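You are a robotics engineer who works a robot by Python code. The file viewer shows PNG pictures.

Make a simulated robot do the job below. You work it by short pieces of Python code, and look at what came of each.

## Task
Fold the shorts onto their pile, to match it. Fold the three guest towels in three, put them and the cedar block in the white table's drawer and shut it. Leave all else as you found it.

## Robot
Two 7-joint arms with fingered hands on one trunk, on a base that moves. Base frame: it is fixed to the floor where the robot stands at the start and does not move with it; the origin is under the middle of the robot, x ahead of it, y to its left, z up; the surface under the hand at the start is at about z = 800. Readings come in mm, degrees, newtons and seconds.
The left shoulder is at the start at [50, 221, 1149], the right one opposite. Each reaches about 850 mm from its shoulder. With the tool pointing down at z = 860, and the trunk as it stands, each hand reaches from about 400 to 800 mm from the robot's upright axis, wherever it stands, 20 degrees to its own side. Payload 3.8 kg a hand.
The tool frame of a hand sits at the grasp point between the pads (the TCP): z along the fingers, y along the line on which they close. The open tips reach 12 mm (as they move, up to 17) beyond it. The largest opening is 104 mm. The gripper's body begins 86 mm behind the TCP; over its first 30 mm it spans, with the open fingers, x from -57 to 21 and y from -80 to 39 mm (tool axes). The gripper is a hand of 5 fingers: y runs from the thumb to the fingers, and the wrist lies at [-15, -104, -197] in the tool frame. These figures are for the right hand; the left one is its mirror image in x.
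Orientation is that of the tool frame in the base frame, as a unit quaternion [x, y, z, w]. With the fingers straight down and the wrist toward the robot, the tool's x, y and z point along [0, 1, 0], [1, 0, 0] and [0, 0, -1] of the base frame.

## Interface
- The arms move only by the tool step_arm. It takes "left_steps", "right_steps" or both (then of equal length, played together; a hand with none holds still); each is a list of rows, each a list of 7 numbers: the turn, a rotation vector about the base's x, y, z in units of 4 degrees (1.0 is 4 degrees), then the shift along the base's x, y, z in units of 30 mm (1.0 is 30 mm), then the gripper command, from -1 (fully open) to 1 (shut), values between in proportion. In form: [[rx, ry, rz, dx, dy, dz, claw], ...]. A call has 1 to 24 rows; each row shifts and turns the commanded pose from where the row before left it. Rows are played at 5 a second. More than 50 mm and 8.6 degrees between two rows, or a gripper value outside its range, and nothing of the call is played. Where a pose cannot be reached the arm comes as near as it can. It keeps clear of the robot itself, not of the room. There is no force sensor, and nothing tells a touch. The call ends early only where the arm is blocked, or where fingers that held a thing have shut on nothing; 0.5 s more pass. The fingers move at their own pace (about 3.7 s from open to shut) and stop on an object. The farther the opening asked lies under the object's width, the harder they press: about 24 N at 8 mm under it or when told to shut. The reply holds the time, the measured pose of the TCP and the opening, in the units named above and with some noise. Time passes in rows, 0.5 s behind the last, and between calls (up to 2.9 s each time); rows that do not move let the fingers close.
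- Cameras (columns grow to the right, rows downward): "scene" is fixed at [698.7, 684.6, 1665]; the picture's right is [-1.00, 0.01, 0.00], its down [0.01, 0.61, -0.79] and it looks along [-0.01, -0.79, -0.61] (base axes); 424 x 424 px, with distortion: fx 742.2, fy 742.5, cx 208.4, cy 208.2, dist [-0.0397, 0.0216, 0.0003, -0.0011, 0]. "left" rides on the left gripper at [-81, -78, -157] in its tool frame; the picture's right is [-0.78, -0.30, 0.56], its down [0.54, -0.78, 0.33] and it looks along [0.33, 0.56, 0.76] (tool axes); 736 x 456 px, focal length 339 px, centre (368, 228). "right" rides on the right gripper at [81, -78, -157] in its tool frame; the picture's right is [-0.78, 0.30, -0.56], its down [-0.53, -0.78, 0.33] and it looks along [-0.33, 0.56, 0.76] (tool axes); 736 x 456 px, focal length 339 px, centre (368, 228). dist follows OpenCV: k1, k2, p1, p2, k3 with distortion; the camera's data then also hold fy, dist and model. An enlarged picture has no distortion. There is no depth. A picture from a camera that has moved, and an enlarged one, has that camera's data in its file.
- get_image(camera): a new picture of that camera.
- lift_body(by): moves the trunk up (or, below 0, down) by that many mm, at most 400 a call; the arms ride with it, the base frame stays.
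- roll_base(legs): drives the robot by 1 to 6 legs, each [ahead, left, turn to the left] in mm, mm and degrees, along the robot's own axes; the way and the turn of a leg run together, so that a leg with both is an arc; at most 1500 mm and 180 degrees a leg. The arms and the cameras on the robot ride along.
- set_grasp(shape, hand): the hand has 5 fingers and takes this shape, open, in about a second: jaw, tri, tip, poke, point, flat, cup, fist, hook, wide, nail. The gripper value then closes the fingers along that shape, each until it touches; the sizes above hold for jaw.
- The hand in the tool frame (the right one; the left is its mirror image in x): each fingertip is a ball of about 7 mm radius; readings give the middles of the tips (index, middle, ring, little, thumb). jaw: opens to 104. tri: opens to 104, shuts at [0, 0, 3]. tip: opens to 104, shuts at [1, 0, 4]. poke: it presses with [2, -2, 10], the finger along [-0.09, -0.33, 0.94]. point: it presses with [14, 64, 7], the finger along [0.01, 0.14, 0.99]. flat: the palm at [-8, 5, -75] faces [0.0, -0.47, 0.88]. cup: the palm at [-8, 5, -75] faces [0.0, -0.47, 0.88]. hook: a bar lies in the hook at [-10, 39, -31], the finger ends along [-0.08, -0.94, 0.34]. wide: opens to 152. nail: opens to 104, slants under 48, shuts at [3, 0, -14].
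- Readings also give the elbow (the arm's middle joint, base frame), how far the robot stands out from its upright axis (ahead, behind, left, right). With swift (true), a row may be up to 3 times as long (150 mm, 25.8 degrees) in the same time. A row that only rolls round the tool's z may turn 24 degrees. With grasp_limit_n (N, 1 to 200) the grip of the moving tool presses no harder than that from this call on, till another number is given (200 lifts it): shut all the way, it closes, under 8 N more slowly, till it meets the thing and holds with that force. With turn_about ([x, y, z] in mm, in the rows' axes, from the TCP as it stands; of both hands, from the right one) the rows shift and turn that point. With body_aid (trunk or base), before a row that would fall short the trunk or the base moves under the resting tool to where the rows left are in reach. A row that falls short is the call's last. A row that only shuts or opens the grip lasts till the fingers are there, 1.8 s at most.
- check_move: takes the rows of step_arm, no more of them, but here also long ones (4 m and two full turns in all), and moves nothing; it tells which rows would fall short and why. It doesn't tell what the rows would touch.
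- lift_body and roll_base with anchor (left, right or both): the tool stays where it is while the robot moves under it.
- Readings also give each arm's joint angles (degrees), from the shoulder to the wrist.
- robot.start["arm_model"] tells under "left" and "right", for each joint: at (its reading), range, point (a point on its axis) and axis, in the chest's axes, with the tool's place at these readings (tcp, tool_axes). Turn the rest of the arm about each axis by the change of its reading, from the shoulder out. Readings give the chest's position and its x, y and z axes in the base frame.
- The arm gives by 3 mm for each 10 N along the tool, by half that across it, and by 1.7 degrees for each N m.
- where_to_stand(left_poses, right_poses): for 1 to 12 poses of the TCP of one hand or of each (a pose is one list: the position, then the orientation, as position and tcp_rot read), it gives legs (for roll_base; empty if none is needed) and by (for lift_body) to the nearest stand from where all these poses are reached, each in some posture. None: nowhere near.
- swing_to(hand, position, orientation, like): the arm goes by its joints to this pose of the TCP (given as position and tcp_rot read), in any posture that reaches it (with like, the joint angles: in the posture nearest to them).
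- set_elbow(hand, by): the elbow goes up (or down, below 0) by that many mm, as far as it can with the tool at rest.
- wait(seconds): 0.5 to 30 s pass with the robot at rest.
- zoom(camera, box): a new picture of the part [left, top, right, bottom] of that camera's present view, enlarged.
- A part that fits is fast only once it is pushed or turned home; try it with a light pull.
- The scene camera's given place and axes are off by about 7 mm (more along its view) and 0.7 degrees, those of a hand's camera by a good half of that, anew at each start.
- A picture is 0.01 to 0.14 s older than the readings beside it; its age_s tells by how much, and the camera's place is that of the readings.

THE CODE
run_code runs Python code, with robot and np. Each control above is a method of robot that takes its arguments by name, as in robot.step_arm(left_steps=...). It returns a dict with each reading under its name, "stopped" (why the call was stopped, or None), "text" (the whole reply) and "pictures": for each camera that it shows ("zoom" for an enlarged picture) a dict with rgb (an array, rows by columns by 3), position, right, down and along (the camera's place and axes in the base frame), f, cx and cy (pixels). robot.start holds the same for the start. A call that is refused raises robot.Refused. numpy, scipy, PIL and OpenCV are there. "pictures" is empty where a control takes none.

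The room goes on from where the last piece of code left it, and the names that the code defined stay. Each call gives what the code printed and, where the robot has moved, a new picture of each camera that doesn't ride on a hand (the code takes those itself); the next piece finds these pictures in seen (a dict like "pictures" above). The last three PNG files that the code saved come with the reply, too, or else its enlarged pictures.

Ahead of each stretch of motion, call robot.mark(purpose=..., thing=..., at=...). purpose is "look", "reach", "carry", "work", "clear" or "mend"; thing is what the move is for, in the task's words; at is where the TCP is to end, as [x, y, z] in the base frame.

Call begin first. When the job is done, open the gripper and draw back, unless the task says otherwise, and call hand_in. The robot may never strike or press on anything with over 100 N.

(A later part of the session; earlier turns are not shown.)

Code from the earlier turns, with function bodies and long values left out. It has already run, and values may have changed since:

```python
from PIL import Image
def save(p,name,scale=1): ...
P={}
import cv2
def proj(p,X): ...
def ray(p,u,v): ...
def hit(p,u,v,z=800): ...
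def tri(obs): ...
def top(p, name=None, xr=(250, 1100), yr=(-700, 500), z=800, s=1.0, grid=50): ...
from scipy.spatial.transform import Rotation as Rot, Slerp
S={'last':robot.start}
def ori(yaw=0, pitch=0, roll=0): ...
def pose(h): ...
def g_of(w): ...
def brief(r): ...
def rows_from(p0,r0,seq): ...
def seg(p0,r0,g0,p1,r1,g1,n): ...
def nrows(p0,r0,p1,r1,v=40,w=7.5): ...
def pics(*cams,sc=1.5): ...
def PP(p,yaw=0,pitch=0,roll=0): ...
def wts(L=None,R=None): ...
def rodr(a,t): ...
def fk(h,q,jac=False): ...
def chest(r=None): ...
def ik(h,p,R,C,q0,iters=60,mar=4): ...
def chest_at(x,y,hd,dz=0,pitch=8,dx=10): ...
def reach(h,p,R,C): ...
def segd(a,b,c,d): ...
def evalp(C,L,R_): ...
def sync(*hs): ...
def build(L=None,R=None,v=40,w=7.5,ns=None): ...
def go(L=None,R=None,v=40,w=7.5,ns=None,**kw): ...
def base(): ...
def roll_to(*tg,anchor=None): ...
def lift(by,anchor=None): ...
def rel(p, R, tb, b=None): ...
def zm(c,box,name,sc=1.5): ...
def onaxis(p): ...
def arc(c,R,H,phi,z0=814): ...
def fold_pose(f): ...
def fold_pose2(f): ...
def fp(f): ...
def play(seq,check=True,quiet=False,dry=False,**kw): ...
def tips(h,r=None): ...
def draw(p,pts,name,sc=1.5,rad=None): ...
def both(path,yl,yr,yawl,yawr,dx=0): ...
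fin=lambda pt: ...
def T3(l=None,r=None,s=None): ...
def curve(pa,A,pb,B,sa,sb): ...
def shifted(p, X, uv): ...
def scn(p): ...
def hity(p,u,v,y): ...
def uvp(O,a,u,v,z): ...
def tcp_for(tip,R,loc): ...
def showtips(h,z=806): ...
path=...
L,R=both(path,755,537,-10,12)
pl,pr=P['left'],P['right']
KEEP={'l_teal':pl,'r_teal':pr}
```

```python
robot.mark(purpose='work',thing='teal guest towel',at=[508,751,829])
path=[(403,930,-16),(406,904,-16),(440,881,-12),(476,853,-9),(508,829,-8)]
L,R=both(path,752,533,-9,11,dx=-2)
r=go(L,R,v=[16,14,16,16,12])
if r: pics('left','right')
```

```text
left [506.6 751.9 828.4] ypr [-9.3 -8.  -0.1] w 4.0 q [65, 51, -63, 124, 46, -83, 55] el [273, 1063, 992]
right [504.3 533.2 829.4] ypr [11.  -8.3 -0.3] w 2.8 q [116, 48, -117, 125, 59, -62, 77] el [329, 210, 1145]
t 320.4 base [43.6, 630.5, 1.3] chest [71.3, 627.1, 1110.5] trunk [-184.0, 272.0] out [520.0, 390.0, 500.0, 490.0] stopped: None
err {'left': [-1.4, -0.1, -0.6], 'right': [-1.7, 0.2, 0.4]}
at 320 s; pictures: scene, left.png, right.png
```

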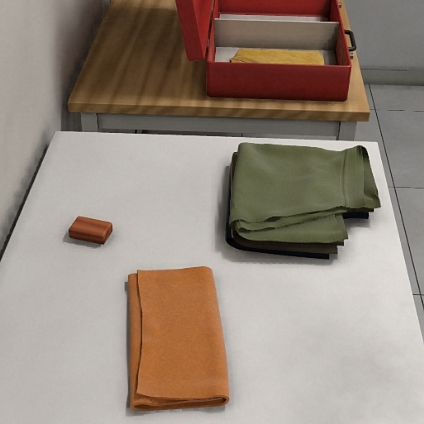

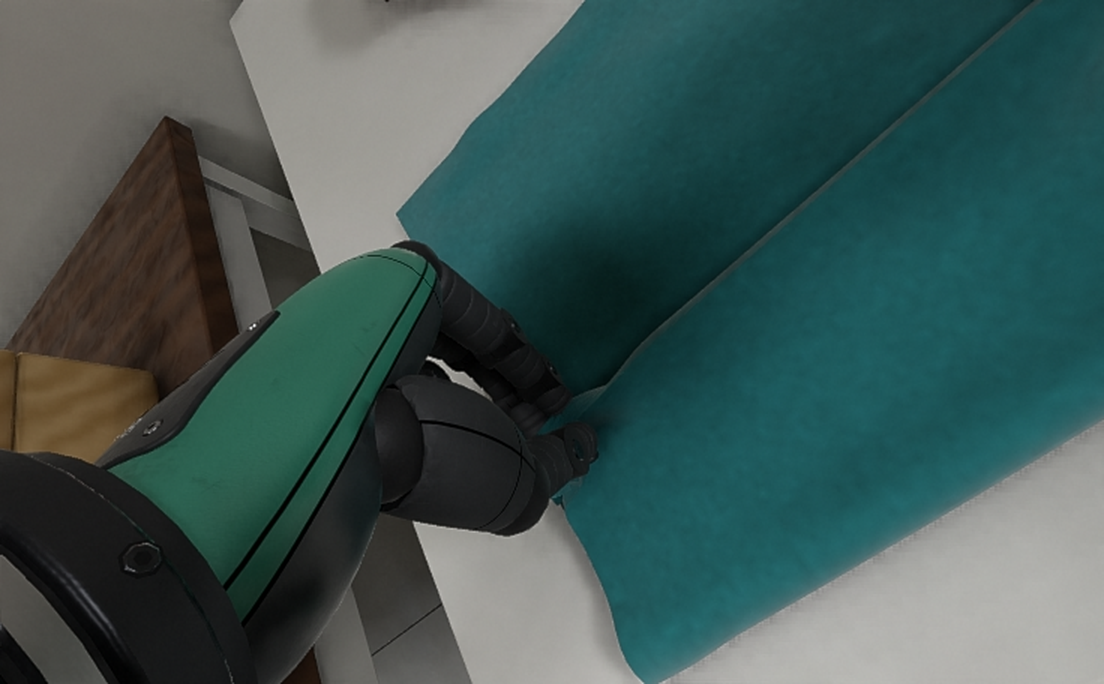

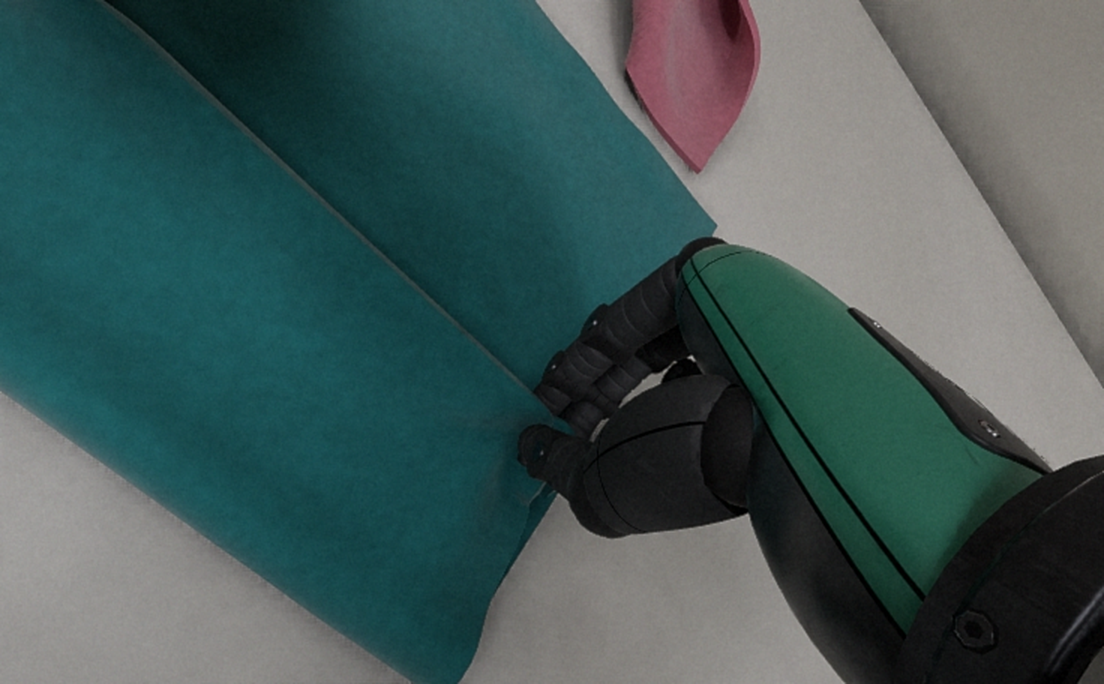

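```python
pl,pr=P['left'],P['right']
for k,(u,v) in {'foldL':(650,683),'fold2':(1100,422)}.items(): print('L',k,hit(pl,u/1.5,v/1.5,812).round(1))
for k,(u,v) in {'foldR':(415,683),'fold2':(2,392)}.items(): print('R',k,hit(pr,u/1.5,v/1.5,812).round(1))
print(curve(pl,[(660,330),(750,248),(850,165),(950,78),(1030,5)],pr,[(533,393),(420,295),(300,180),(200,88),(130,22)],1.5,1.5))
zm('left',[330,200,530,400],'z1'); zm('right',[250,200,450,400],'z2')
```

```text
L foldL [425.2 775.6 812. ]
L fold2 [419.9 628.9 812. ]
R foldR [416.6 517.6 812. ]
R fold2 [418.  659.5 812. ]
[([517.0, 698.0, 815.0], np.float64(0.0)), ([530.0, 651.0, 788.0], np.float64(0.0)), ([509.0, 621.0, 833.0], np.float64(0.0)), ([504.0, 594.0, 843.0], np.float64(0.0)), ([502.0, 575.0, 849.0], np.float64(0.0))]
at 320 s; pictures: z1.png, z2.png
```

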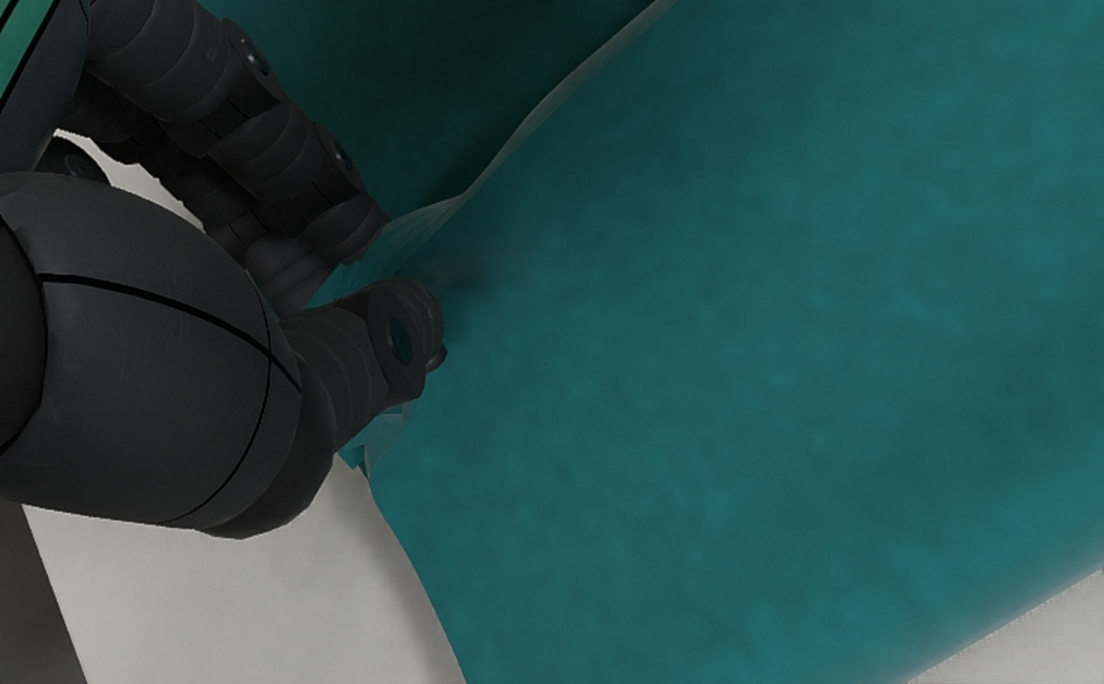

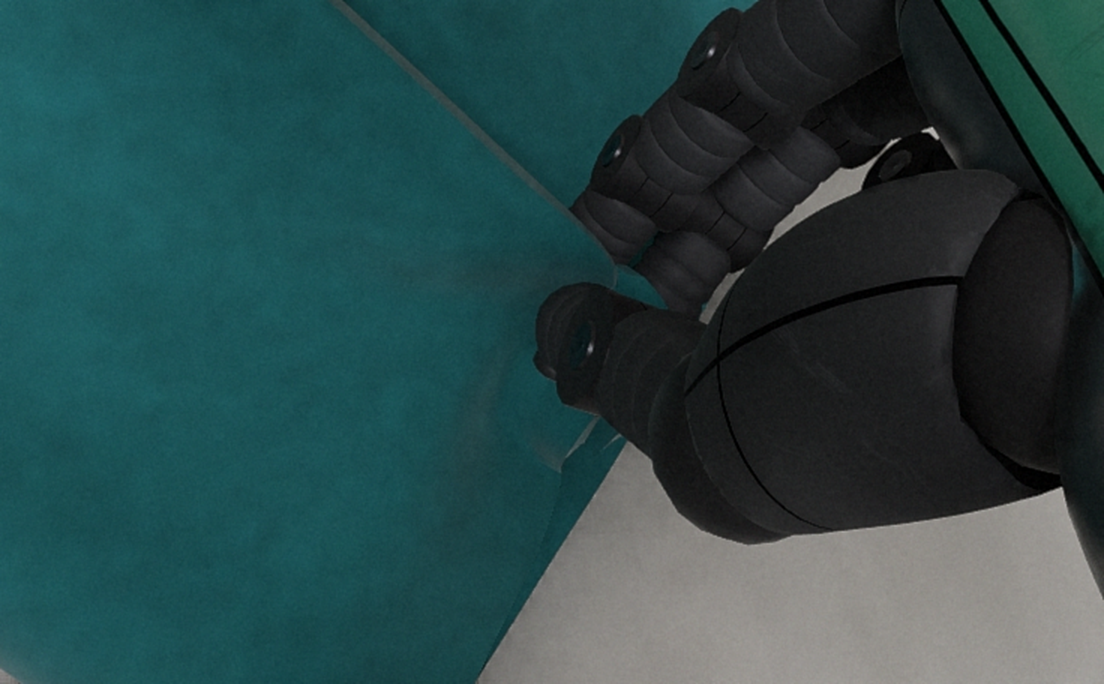

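```python
for pt in (30,22,15):
    path=[(503,848,5),(524,846,pt),(520,836,pt),(502,825,pt)]
    L,R=both(path,752,533,-9,11,dx=-2)
    print(pt,go(L,R,v=[10,10,6,7],dry=True))
```

```text
CHECK n=12 ['every row is in reach']
30 True
CHECK n=11 ['every row is in reach']
22 True
CHECK n=11 ['every row is in reach']
15 True
at 320 s; pictures: scene
```

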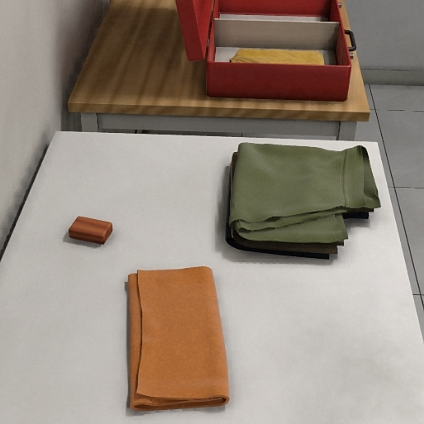

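```python
robot.mark(purpose='mend',thing='teal guest towel',at=[503,752,826])
path=[(503,848,5),(524,846,25),(520,836,25),(503,826,20)]
L,R=both(path,752,533,-9,11,dx=-2)
r=go(L,R,v=[10,10,6,7])
pics('left','right')
```

```text
left [501.7 752.2 826.4] ypr [-9.1 19.9  0.1] w 3.1 q [52, 62, -69, 140, 5, -68, 73] el [213, 1096, 985]
right [499.2 532.8 826.1] ypr [10.8 19.9  0. ] w 1.2 q [106, 56, -123, 140, 7, -69, 102] el [306, 184, 1101]
t 322.9 base [43.6, 630.5, 1.3] chest [71.4, 626.9, 1109.4] trunk [-184.0, 272.0] out [500.0, 390.0, 530.0, 520.0] stopped: None
err {'left': [-1.3, 0.2, 0.4], 'right': [-1.8, -0.2, 0.1]}
at 323 s; pictures: scene, left.png, right.png
```

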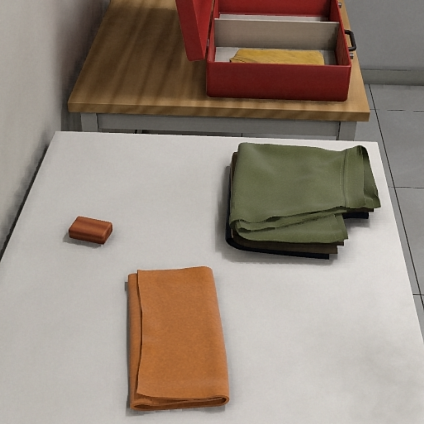

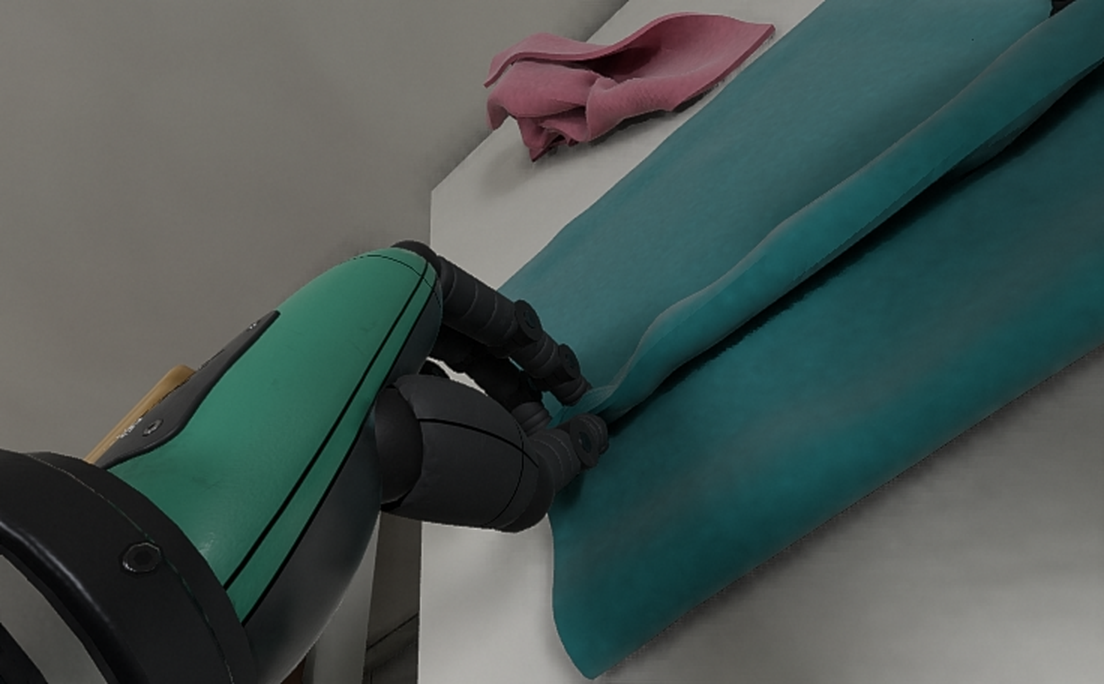

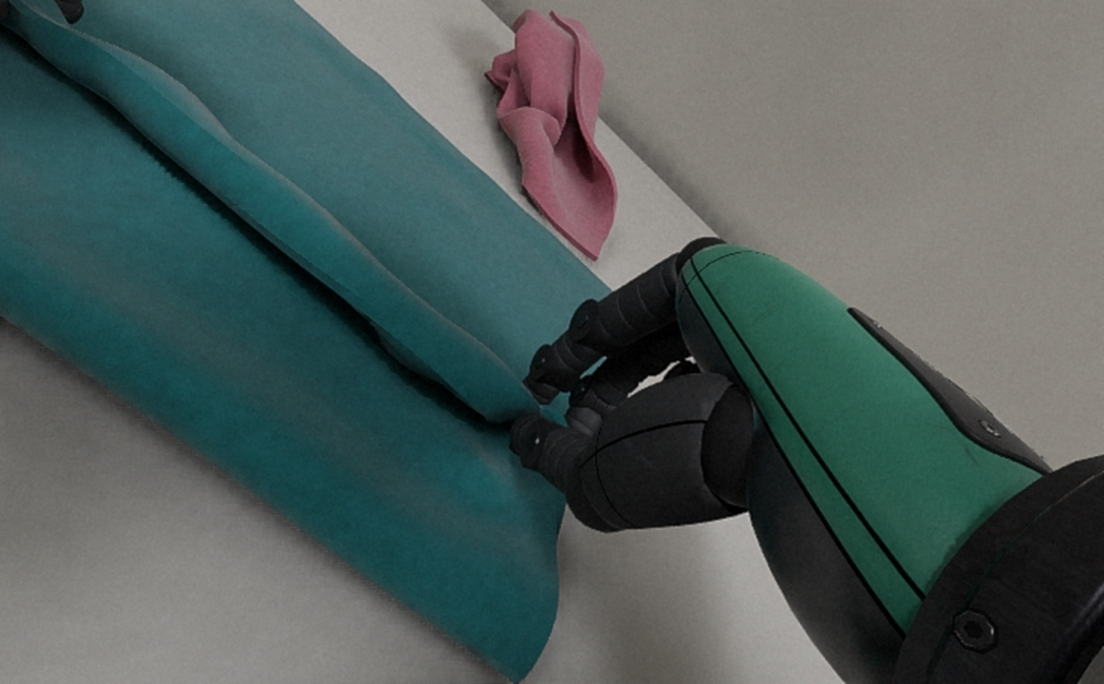

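```python
robot.mark(purpose='clear',thing='teal guest towel',at=[560,752,880])
g=g_of(40)
L=[([524,752,835],ori(-9,16),g),([540,752,850],ori(-9,10),g),([565,752,880],ori(-9,0),g)]
R=[([522,533,835],ori(11,16),g),([538,532,850],ori(10,10),g),([563,531,880],ori(9,0),g)]
r=go(L,R,v=[10,10,16],ns=[7,2,2])
pics('left','right')
```

```text
left [563.8 751.6 879.6] ypr [-9.2  0.2 -0.1] w 36.5 q [70, 48, -60, 120, 45, -81, 52] el [290, 1055, 1003]
right [561.2 531.6 880.4] ypr [ 9.1 -0.2  0. ] w 38.0 q [121, 48, -115, 121, 59, -61, 76] el [326, 212, 1162]
t 326.0 base [43.6, 630.5, 1.3] chest [71.6, 626.9, 1109.6] trunk [-184.0, 272.0] out [590.0, 390.0, 500.0, 490.0] stopped: None
err {'left': [-1.2, -0.4, -0.4], 'right': [-1.8, 0.6, 0.4]}
at 326 s; pictures: scene, left.png, right.png
```

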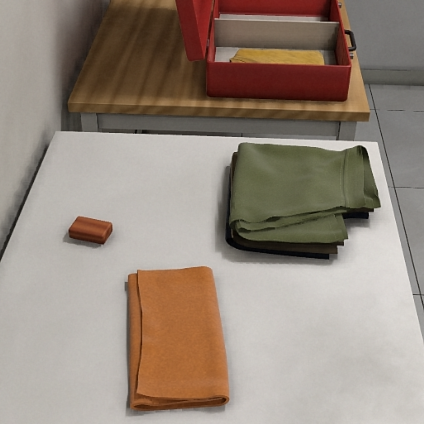

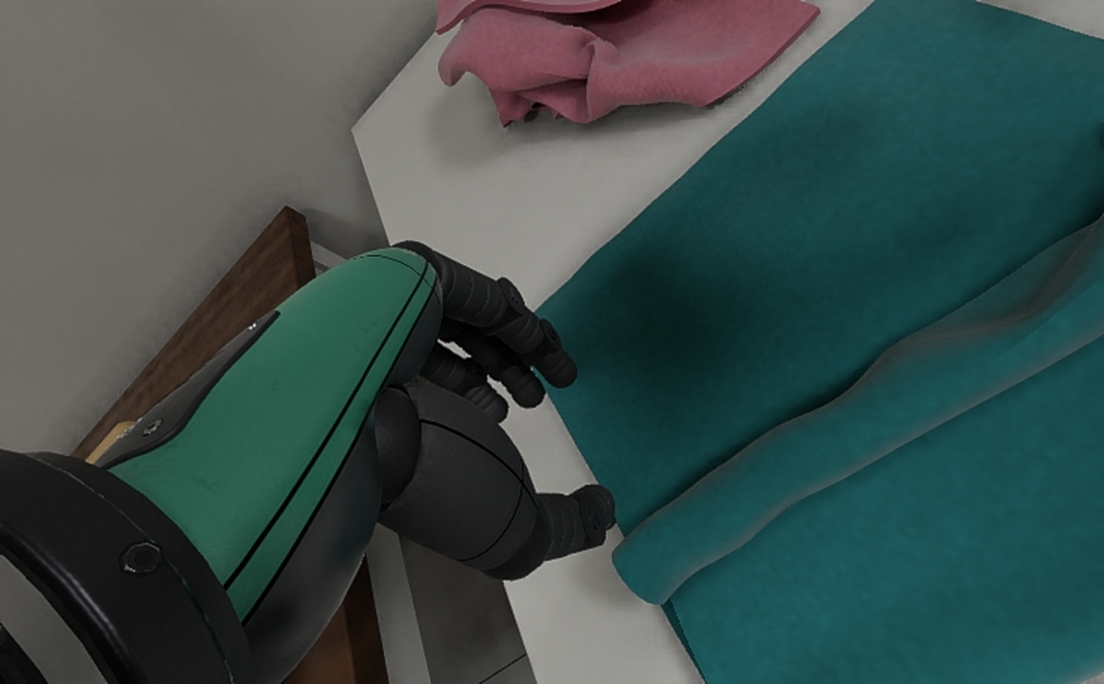

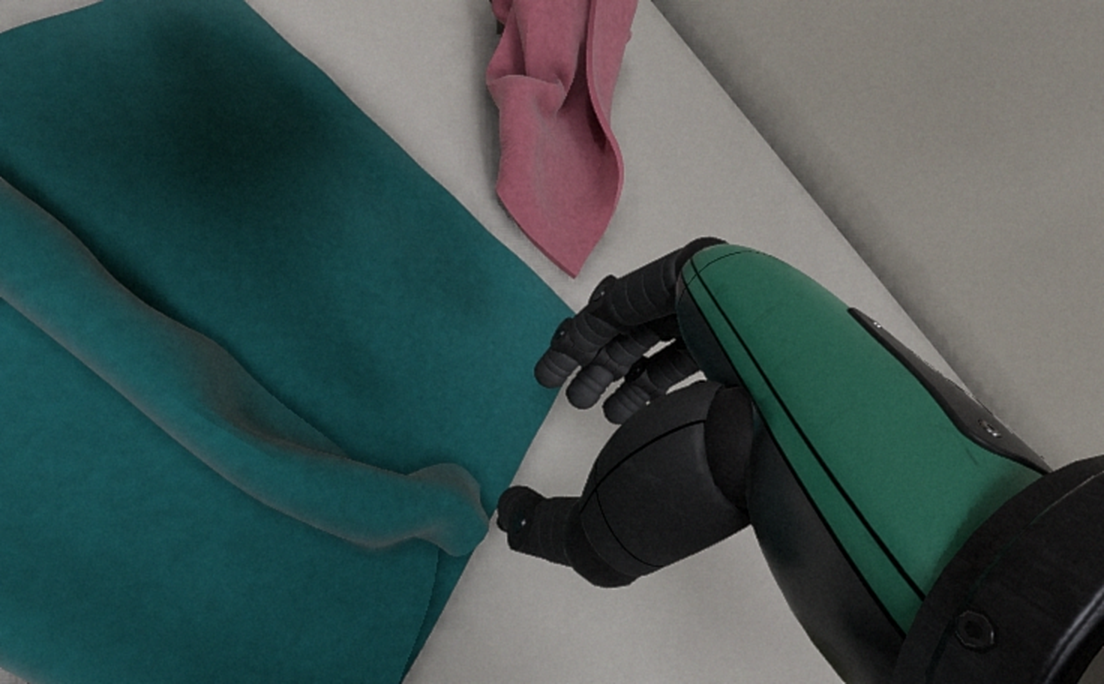

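```python
a=zm('left',[380,280,600,430],'z1'); b=zm('right',[130,230,350,400],'z2')
def enh(p,name,gain=2.2,sc=1.5):
    im=np.asarray(p['rgb']).astype(np.float32); im=255*(np.clip(im*gain/255,0,1))**0.9
    Image.fromarray(cv2.resize(im.astype(np.uint8),None,fx=sc,fy=sc,interpolation=cv2.INTER_CUBIC)).save(name)
enh(a,'z1.png'); enh(b,'z2.png'); c=zm('left',[520,100,736,300],'z3'); enh(c,'z3.png')
```

```text
at 326 s; pictures: z1.png, z2.png, z3.png
```

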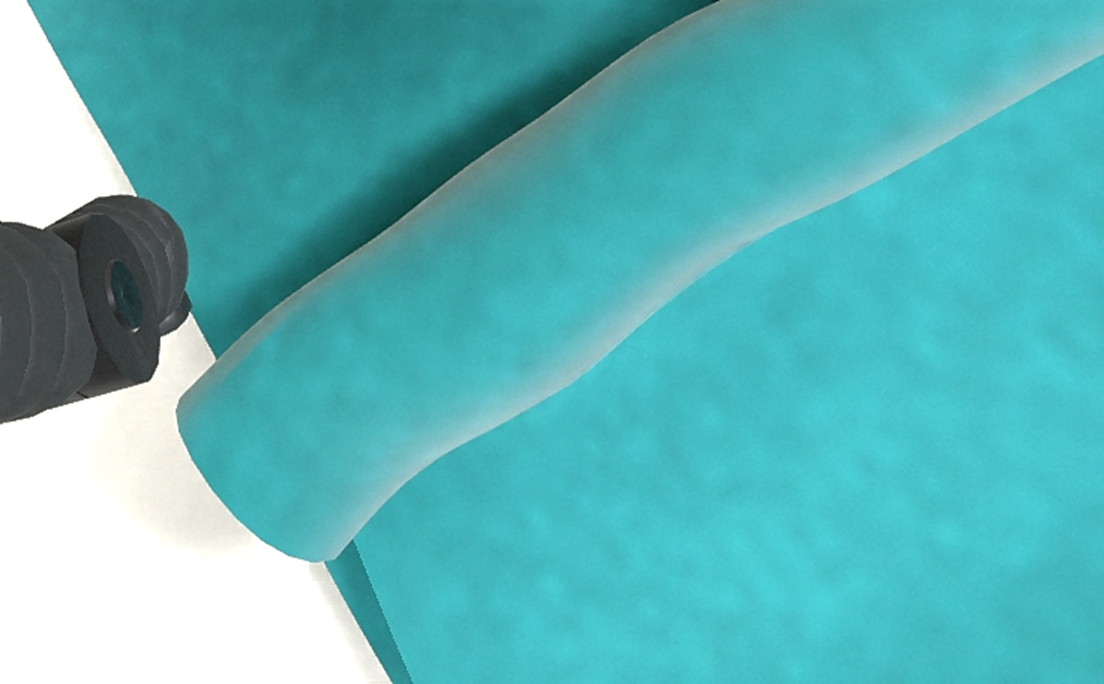

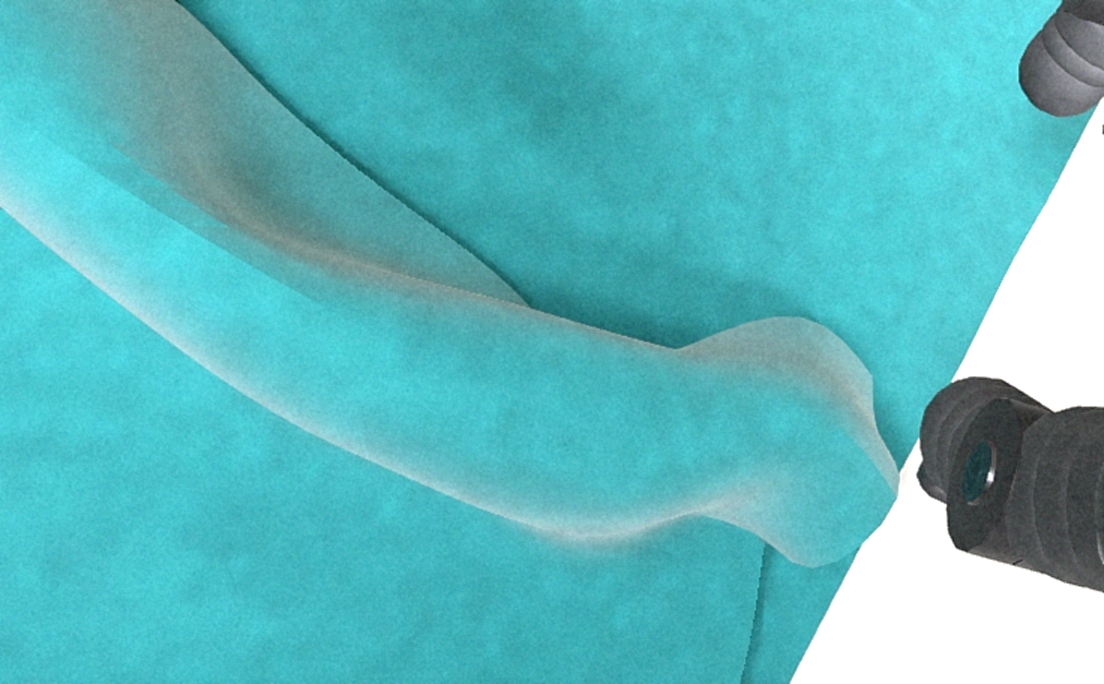

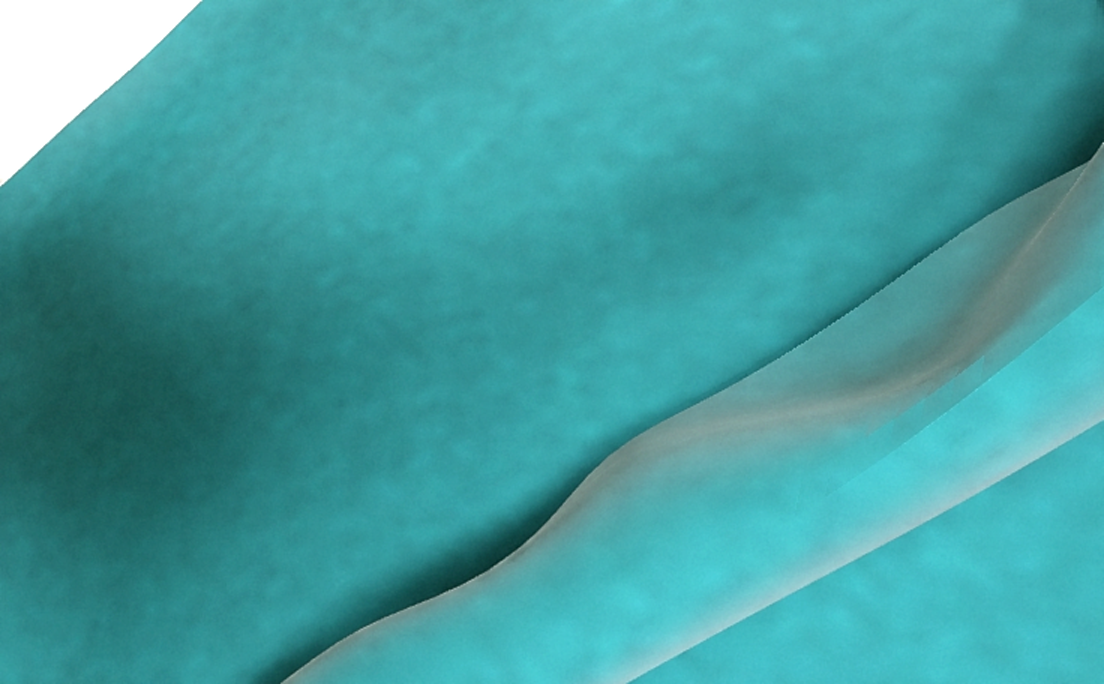

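```python
KEEP['l_roll']=P['left']; KEEP['r_roll']=P['right']
pl=KEEP['l_teal']
for k,(u,v,z) in {'box near bottom':(362,632,803),'dark edge':(490,683,803),'dark edge2':(425,530,803)}.items(): print(k,hit(pl,u/1.5,v/1.5,z).round(0))
pl,pr=P['left'],P['right']
for z in (820,830):
    print(z,'L far',hit(pl,612/1.5,558/1.5,z).round(0),'L near',hit(pl,660/1.5,604/1.5,z).round(0),'R far',hit(pr,470/1.5,470/1.5,z).round(0),'R side',hit(pr,489/1.5,525/1.5,z).round(0),'R near',hit(pr,455/1.5,556/1.5,z).round(0))
print('base edge L',hit(pl,625/1.5,537/1.5,806).round(0),'flap edge L',hit(pl,690/1.5,650/1.5,811).round(0),'base R',hit(pr,470/1.5,557/1.5,806).round(0),'flap R',hit(pr,438/1.5,560/1.5,811).round(0), 'hem fwd',hit(pr,300/1.5,413/1.5,811).round(0))
def frame(z,y):
    z=np.array(z,float); z/=np.linalg.norm(z); y=np.array(y,float); y-=z*(y@z); y/=np.linalg.norm(y)
    return Rot.from_matrix(np.c_[np.cross(y,z),y,z])
RL=frame([0.15,-0.80,-0.58],[0.9,-0.1,0.4]); RR=frame([0.15,0.80,-0.58],[0.9,0.1,0.4])
g80=g_of(80); TH=np.array([0,-48,2.5])
L=[(tcp_for([520,800,880],ori(-12,10,-25),TH),ori(-12,10,-25),g80),(tcp_for([507,805,835],RL,TH),RL,g80),(tcp_for([507,760,818],RL,TH),RL),(tcp_for([570,760,825],RL,TH),RL)]
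R=[(tcp_for([520,484,880],ori(12,10,25),TH),ori(12,10,25),g80),(tcp_for([507,480,835],RR,TH),RR,g80),(tcp_for([507,525,818],RR,TH),RR),(tcp_for([570,525,825],RR,TH),RR)]
print(go(L,R,v=20,dry=True))
r=S['last']; print([k for k in r.keys()])
C=(np.array(r['chest position'],float),np.array(r['chest axes'],float).T if 'chest axes' in r else None)
```

```text
box near bottom [ 472. 1062.  803.]
dark edge [384. 964. 803.]
dark edge2 [502. 961. 803.]
820 L far [533. 780. 820.] L near [508. 771. 820.] R far [555. 532. 820.] R side [541. 511. 820.] R near [522. 517. 820.]
830 L far [530. 776. 830.] L near [506. 767. 830.] R far [552. 535. 830.] R side [538. 515. 830.] R near [520. 521. 830.]
base edge L [541. 775. 806.] flap edge L [490. 772. 811.] base R [528. 505. 806.] flap R [519. 520. 811.] hem fwd [534. 604. 811.]
CHECK n=15 ['every row is in reach']
True
['stopped', 'text', 't', 'left_position', 'left_tcp_rot', 'left_width', 'left_shape', 'left_fingertips', 'left_joint angles', 'left_elbow', 'right_position', 'right_tcp_rot', 'right_width', 'right_shape', 'right_fingertips', 'right_joint angles', 'right_elbow', "left joints allow a turn about the tool's z of", "right joints allow a turn about the tool's z of", 'trunk travel left (down, up)', 'robot x, y, heading', 'stands out', 'chest position', 'chest axes', 'pictures']
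at 326 s; pictures: scene
```

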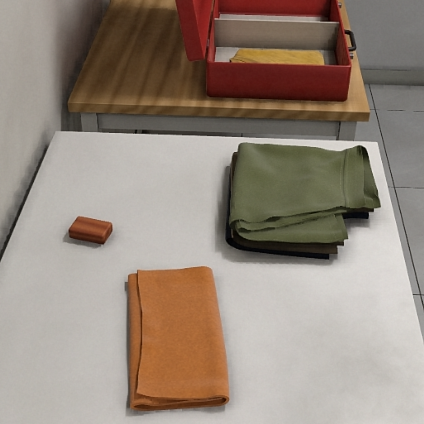

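```python
robot.mark(purpose='mend',thing='teal guest towel',at=[560,800,855])
L=[(tcp_for([522,795,878],ori(-12,10,-22),TH),ori(-12,10,-22),g80),(tcp_for([518,803,832],RL,TH),RL,g80)]
R=[(tcp_for([530,490,878],ori(12,10,22),TH),ori(12,10,22),g80),(tcp_for([534,482,832],RR,TH),RR,g80)]
r=go(L,R,v=14)
pics('left','right'); enh(P['left'],'left.png',1.6); enh(P['right'],'right.png',1.6)
print(tips('left').round(0),tips('right').round(0))
```

```text
left [559.9 799.4 853. ] ypr [ -7.2  23.5 -50.9] w 83.0 q [19, 65, -27, 110, 133, -19, -29] el [144, 1110, 972]
right [575.5 485.2 853.1] ypr [ 7.1 23.2 50.8] w 81.6 q [80, 75, -99, 111, 49, 13, 69] el [216, 134, 1062]
t 328.4 base [43.5, 630.5, 1.3] chest [71.2, 627.0, 1109.7] trunk [-184.0, 272.0] out [600.0, 390.0, 560.0, 560.0] stopped: None
err {'left': [-1.5, -0.1, 0.6], 'right': [-1.9, -0.3, 0.7]}
[[600. 787. 874.]
 [608. 797. 861.]
 [613. 810. 851.]
 [615. 829. 849.]
 [517. 803. 832.]] [[617. 498. 873.]
 [623. 487. 861.]
 [630. 474. 851.]
 [633. 454. 849.]
 [532. 482. 833.]]
at 328 s; pictures: scene, left.png, right.png
```

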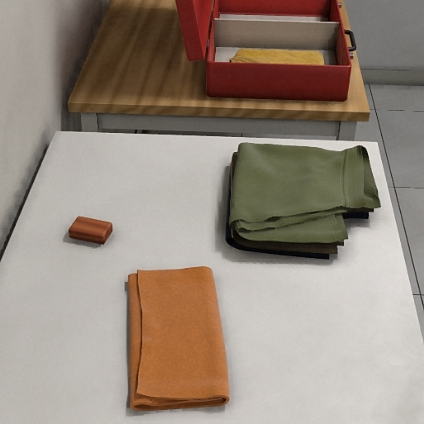

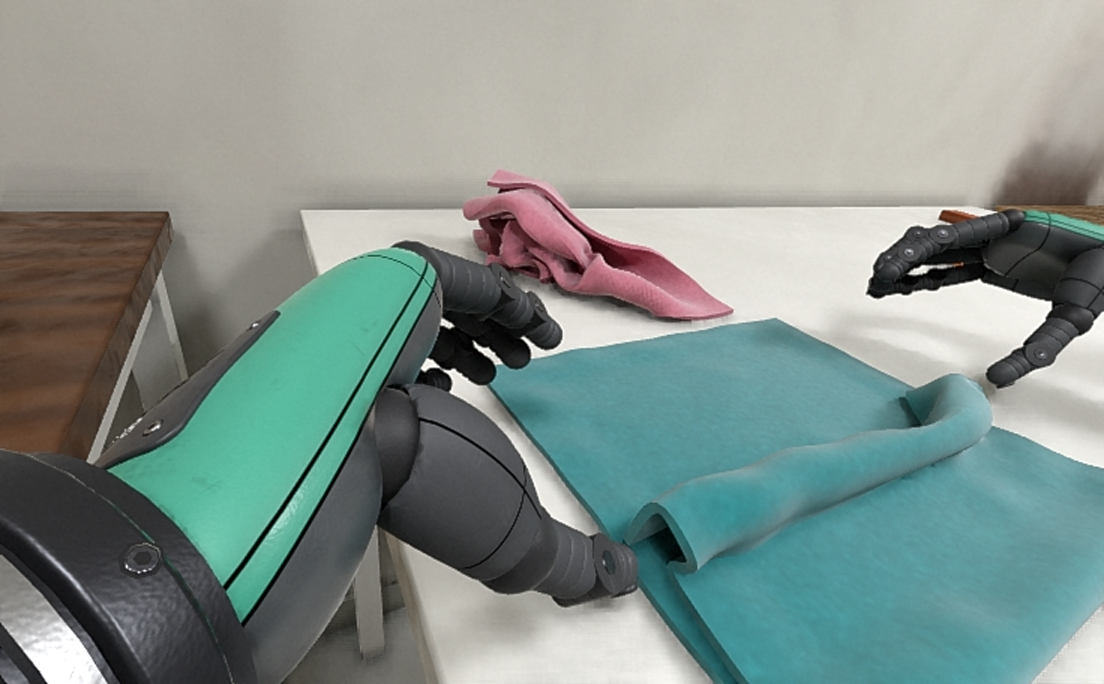

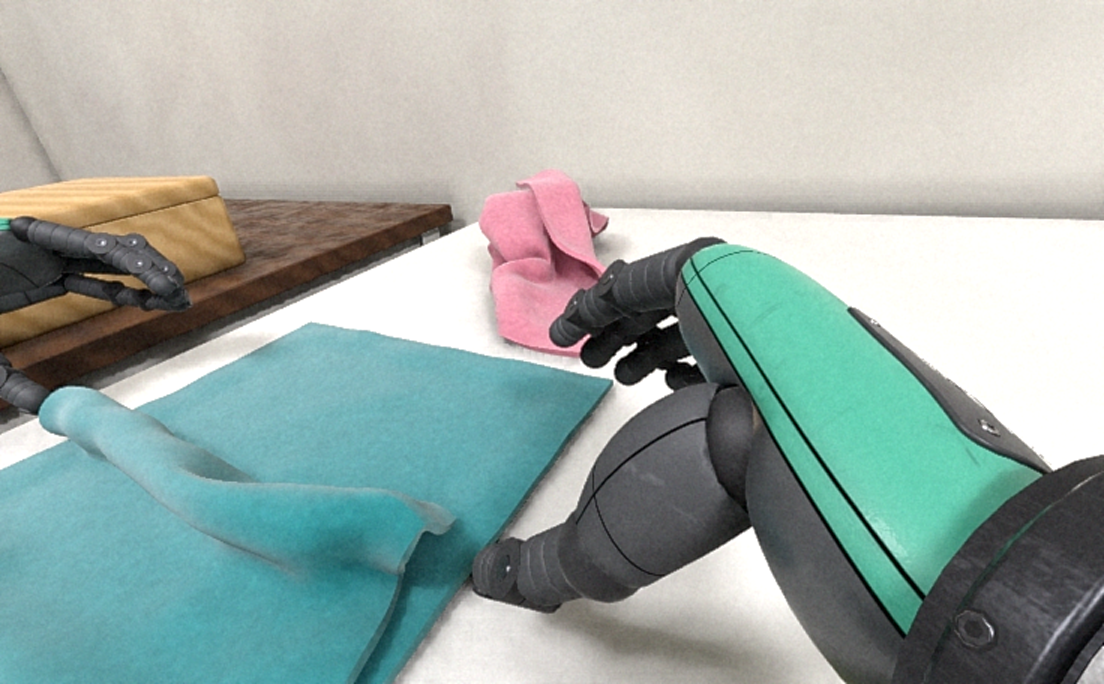

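```python
a=zm('left',[380,290,520,420],'z1'); b=zm('right',[220,290,360,420],'z2'); enh(a,'z1.png',1.7); enh(b,'z2.png',1.7)
pl,pr=P['left'],P['right']
for k,(u,v) in {'corner':(625,540),'front top':(640,510),'top':(660,505),'back':(695,562),'neck':(668,572)}.items(): print('L',k,hity(pl,u/1.5,v/1.5,773).round(0))
for k,(u,v) in {'corner':(456,520),'a':(440,535),'top':(420,530),'back':(402,572),'neck':(390,610)}.items(): print('R',k,hity(pr,u/1.5,v/1.5,517).round(0))
print(tri([(pl,900/1.5,397/1.5),(pr,456/1.5,520/1.5)]), tri([(pr,420/1.5,530/1.5),(KEEP['r_roll'],489/1.5,525/1.5)]), tri([(pl,695/1.5,562/1.5),(KEEP['l_roll'],660/1.5,604/1.5)]), tri([(pl,645/1.5,506/1.5),(KEEP['l_roll'],612/1.5,558/1.5)]))
```

```text
L corner [538. 773. 808.]
L front top [535. 773. 828.]
L top [526. 773. 839.]
L back [506. 773. 832.]
L neck [514. 773. 816.]
R corner [550. 517. 822.]
R a [540. 517. 823.]
R top [533. 517. 834.]
R back [521. 517. 826.]
R neck [512. 517. 817.]
(array([558.97747265, 527.7492331 , 808.46247683]), [np.float64(0.42877409721631987), np.float64(0.42877409721609727)]) (array([534.47446569, 516.91148721, 834.03536104]), [np.float64(1.8177420960385147), np.float64(1.8177420960386974)]) (array([507.57162273, 768.44107089, 826.23664611]), [np.float64(0.9059480201134067), np.float64(0.9059480201133547)]) (array([530.29881993, 774.45734359, 833.63242894]), [np.float64(1.0564398566679156), np.float64(1.0564398566678135)])
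at 328 s; pictures: z1.png, z2.png
```

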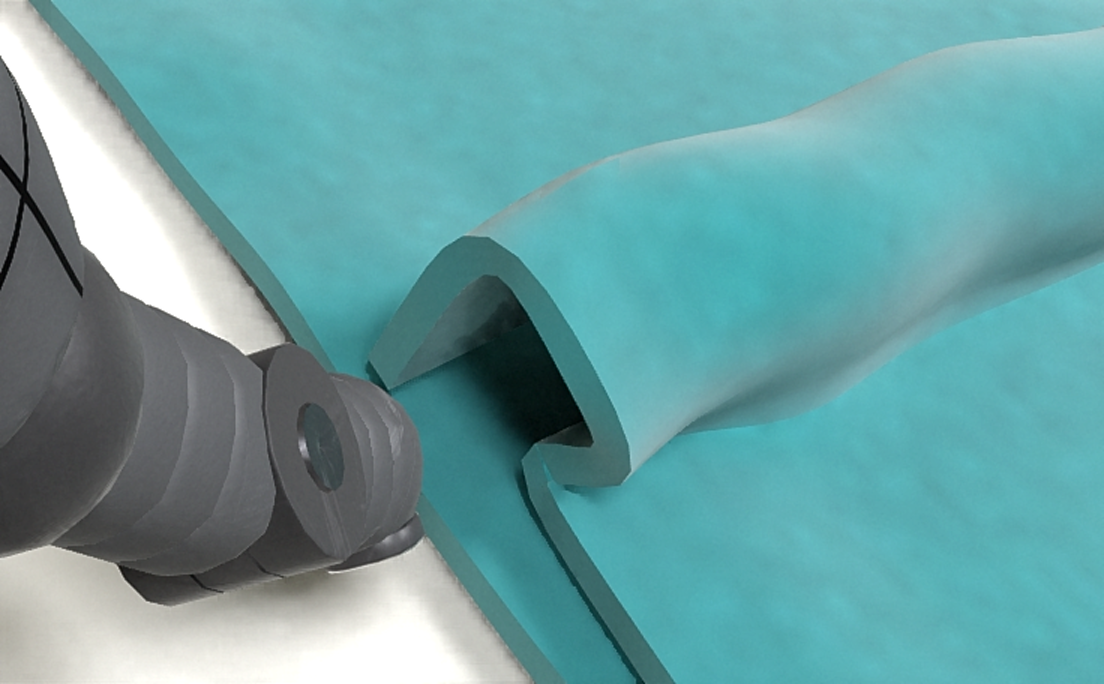

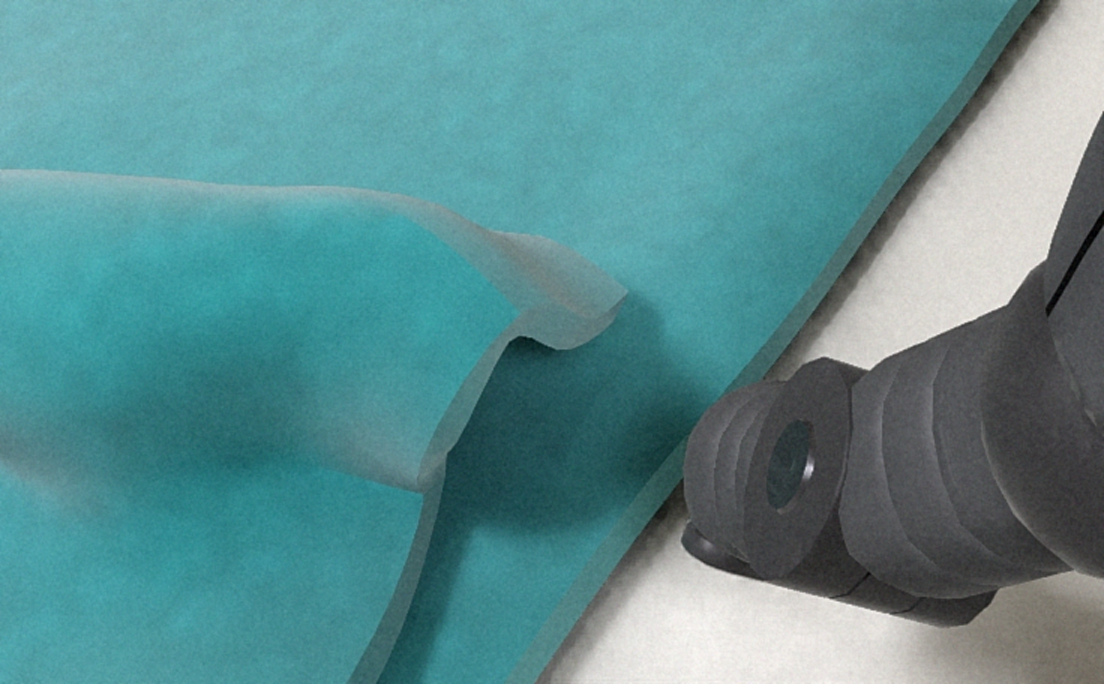

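```python
print(hit(pl,1040/1.5,683/1.5,815).round(0),hit(pl,1103/1.5,615/1.5,815).round(0),hit(KEEP['l_roll'],1072/1.5,683/1.5,814).round(0),hit(KEEP['r_roll'],25/1.5,683/1.5,814).round(0))
print('tail',hit(pl,776/1.5,319/1.5,806).round(0),hit(pr,612/1.5,380/1.5,806).round(0),hit(pr,310/1.5,324/1.5,806).round(0),hit(KEEP['l_roll'],537/1.5,313/1.5,806).round(0))
draw(pl,[[523,773,819],[523,762,819]],'left.png',1.5,rad=7); draw(pr,[[536,517,818],[536,532,818]],'right.png',1.5,rad=7)
```

```text
[431. 686. 815.] [431. 629. 815.] [434. 675. 814.] [430. 609. 814.]
tail [683. 499. 806.] [686. 510. 806.] [686. 792. 806.] [682. 755. 806.]
at 328 s; pictures: left.png, right.png
```

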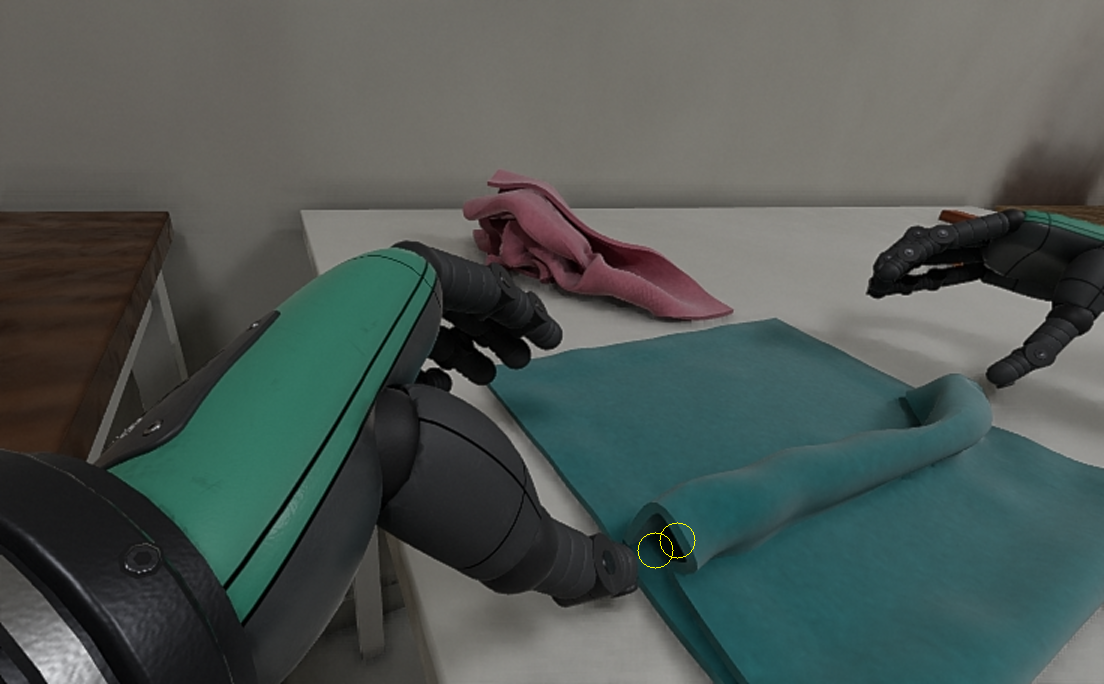

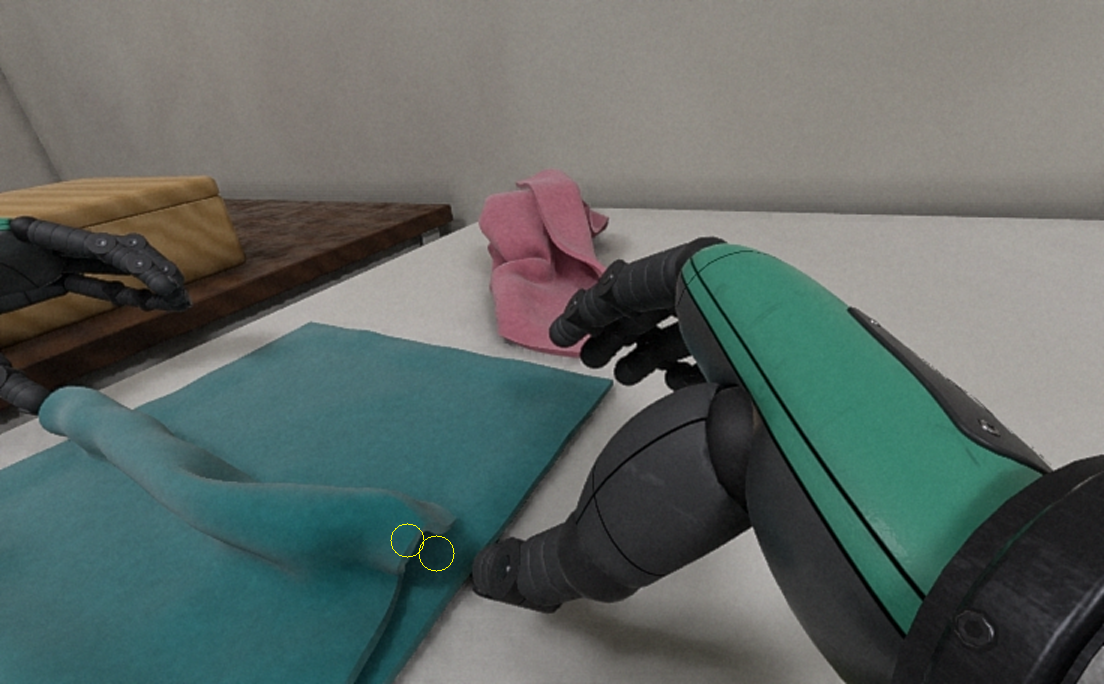

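```python
robot.mark(purpose='mend',thing='teal guest towel',at=[567,755,842])
RL=frame([0.10,-0.83,-0.55],[0.9,-0.14,0.4]); RR=frame([0.10,0.83,-0.55],[0.9,0.14,0.4])
TL=np.array(S['last']['left_fingertips'])[4]; TR=np.array(S['last']['right_fingertips'])[4]
L=[(tcp_for([524.5,790,820],RL,TL),RL),(tcp_for([524.5,772,819],RL,TL),RL),(tcp_for([525,757,822],RL,TL),RL)]
R=[(tcp_for([538,500,820],RR,TR),RR),(tcp_for([538,518,818],RR,TR),RR),(tcp_for([539,535,820],RR,TR),RR)]
r=go(L,R,v=[8,6,6])
pics('left','right'); enh(P['left'],'left.png',1.6); enh(P['right'],'right.png',1.6)
print(tips('left').round(0),tips('right').round(0))
```

```text
left [566.8 750.7 843.8] ypr [ -9.5  23.3 -53.3] w 83.0 q [27, 58, -36, 107, 127, -19, -25] el [170, 1090, 947]
right [579.7 540.3 841.5] ypr [ 9.6 23.3 53.4] w 81.6 q [73, 67, -92, 108, 50, 12, 67] el [247, 154, 1033]
t 330.9 base [43.6, 630.5, 1.3] chest [71.5, 627.0, 1109.5] trunk [-184.0, 272.0] out [600.0, 390.0, 540.0, 540.0] stopped: None
err {'left': [-1.0, -0.6, 1.1], 'right': [-2.3, 0.3, 1.1]}
[[606. 737. 865.]
 [615. 746. 852.]
 [620. 758. 841.]
 [624. 777. 838.]
 [524. 756. 823.]] [[620. 555. 862.]
 [627. 545. 849.]
 [634. 533. 839.]
 [639. 513. 836.]
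 [537. 535. 821.]]
at 331 s; pictures: scene, left.png, right.png
```

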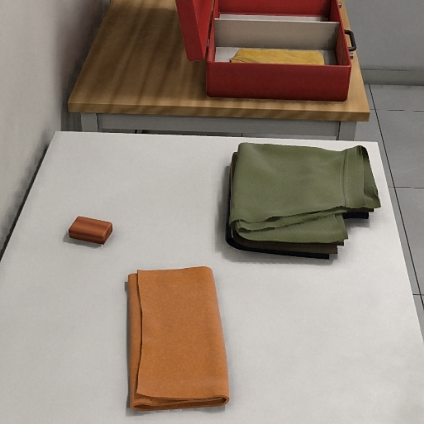

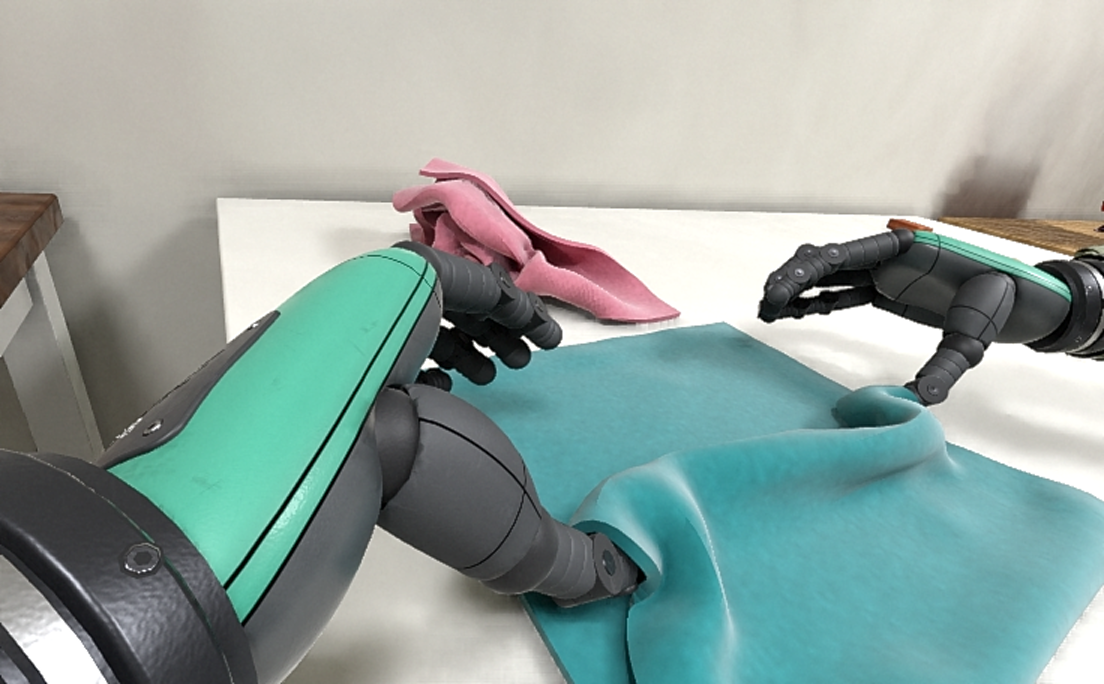

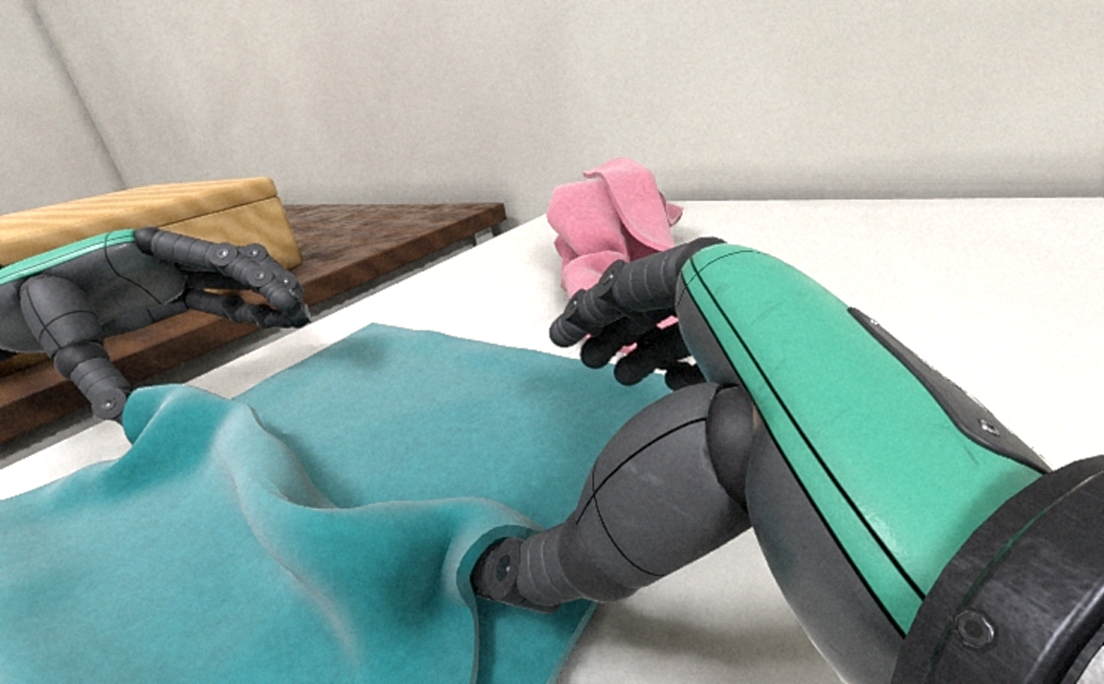

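```python
a=zm('left',[350,290,500,440],'z1'); b=zm('right',[240,300,390,450],'z2'); enh(a,'z1.png',1.7); enh(b,'z2.png',1.7)
c=zm('left',[530,220,660,320],'z3'); enh(c,'z3.png',1.7)
```

```text
at 331 s; pictures: z1.png, z2.png, z3.png
```

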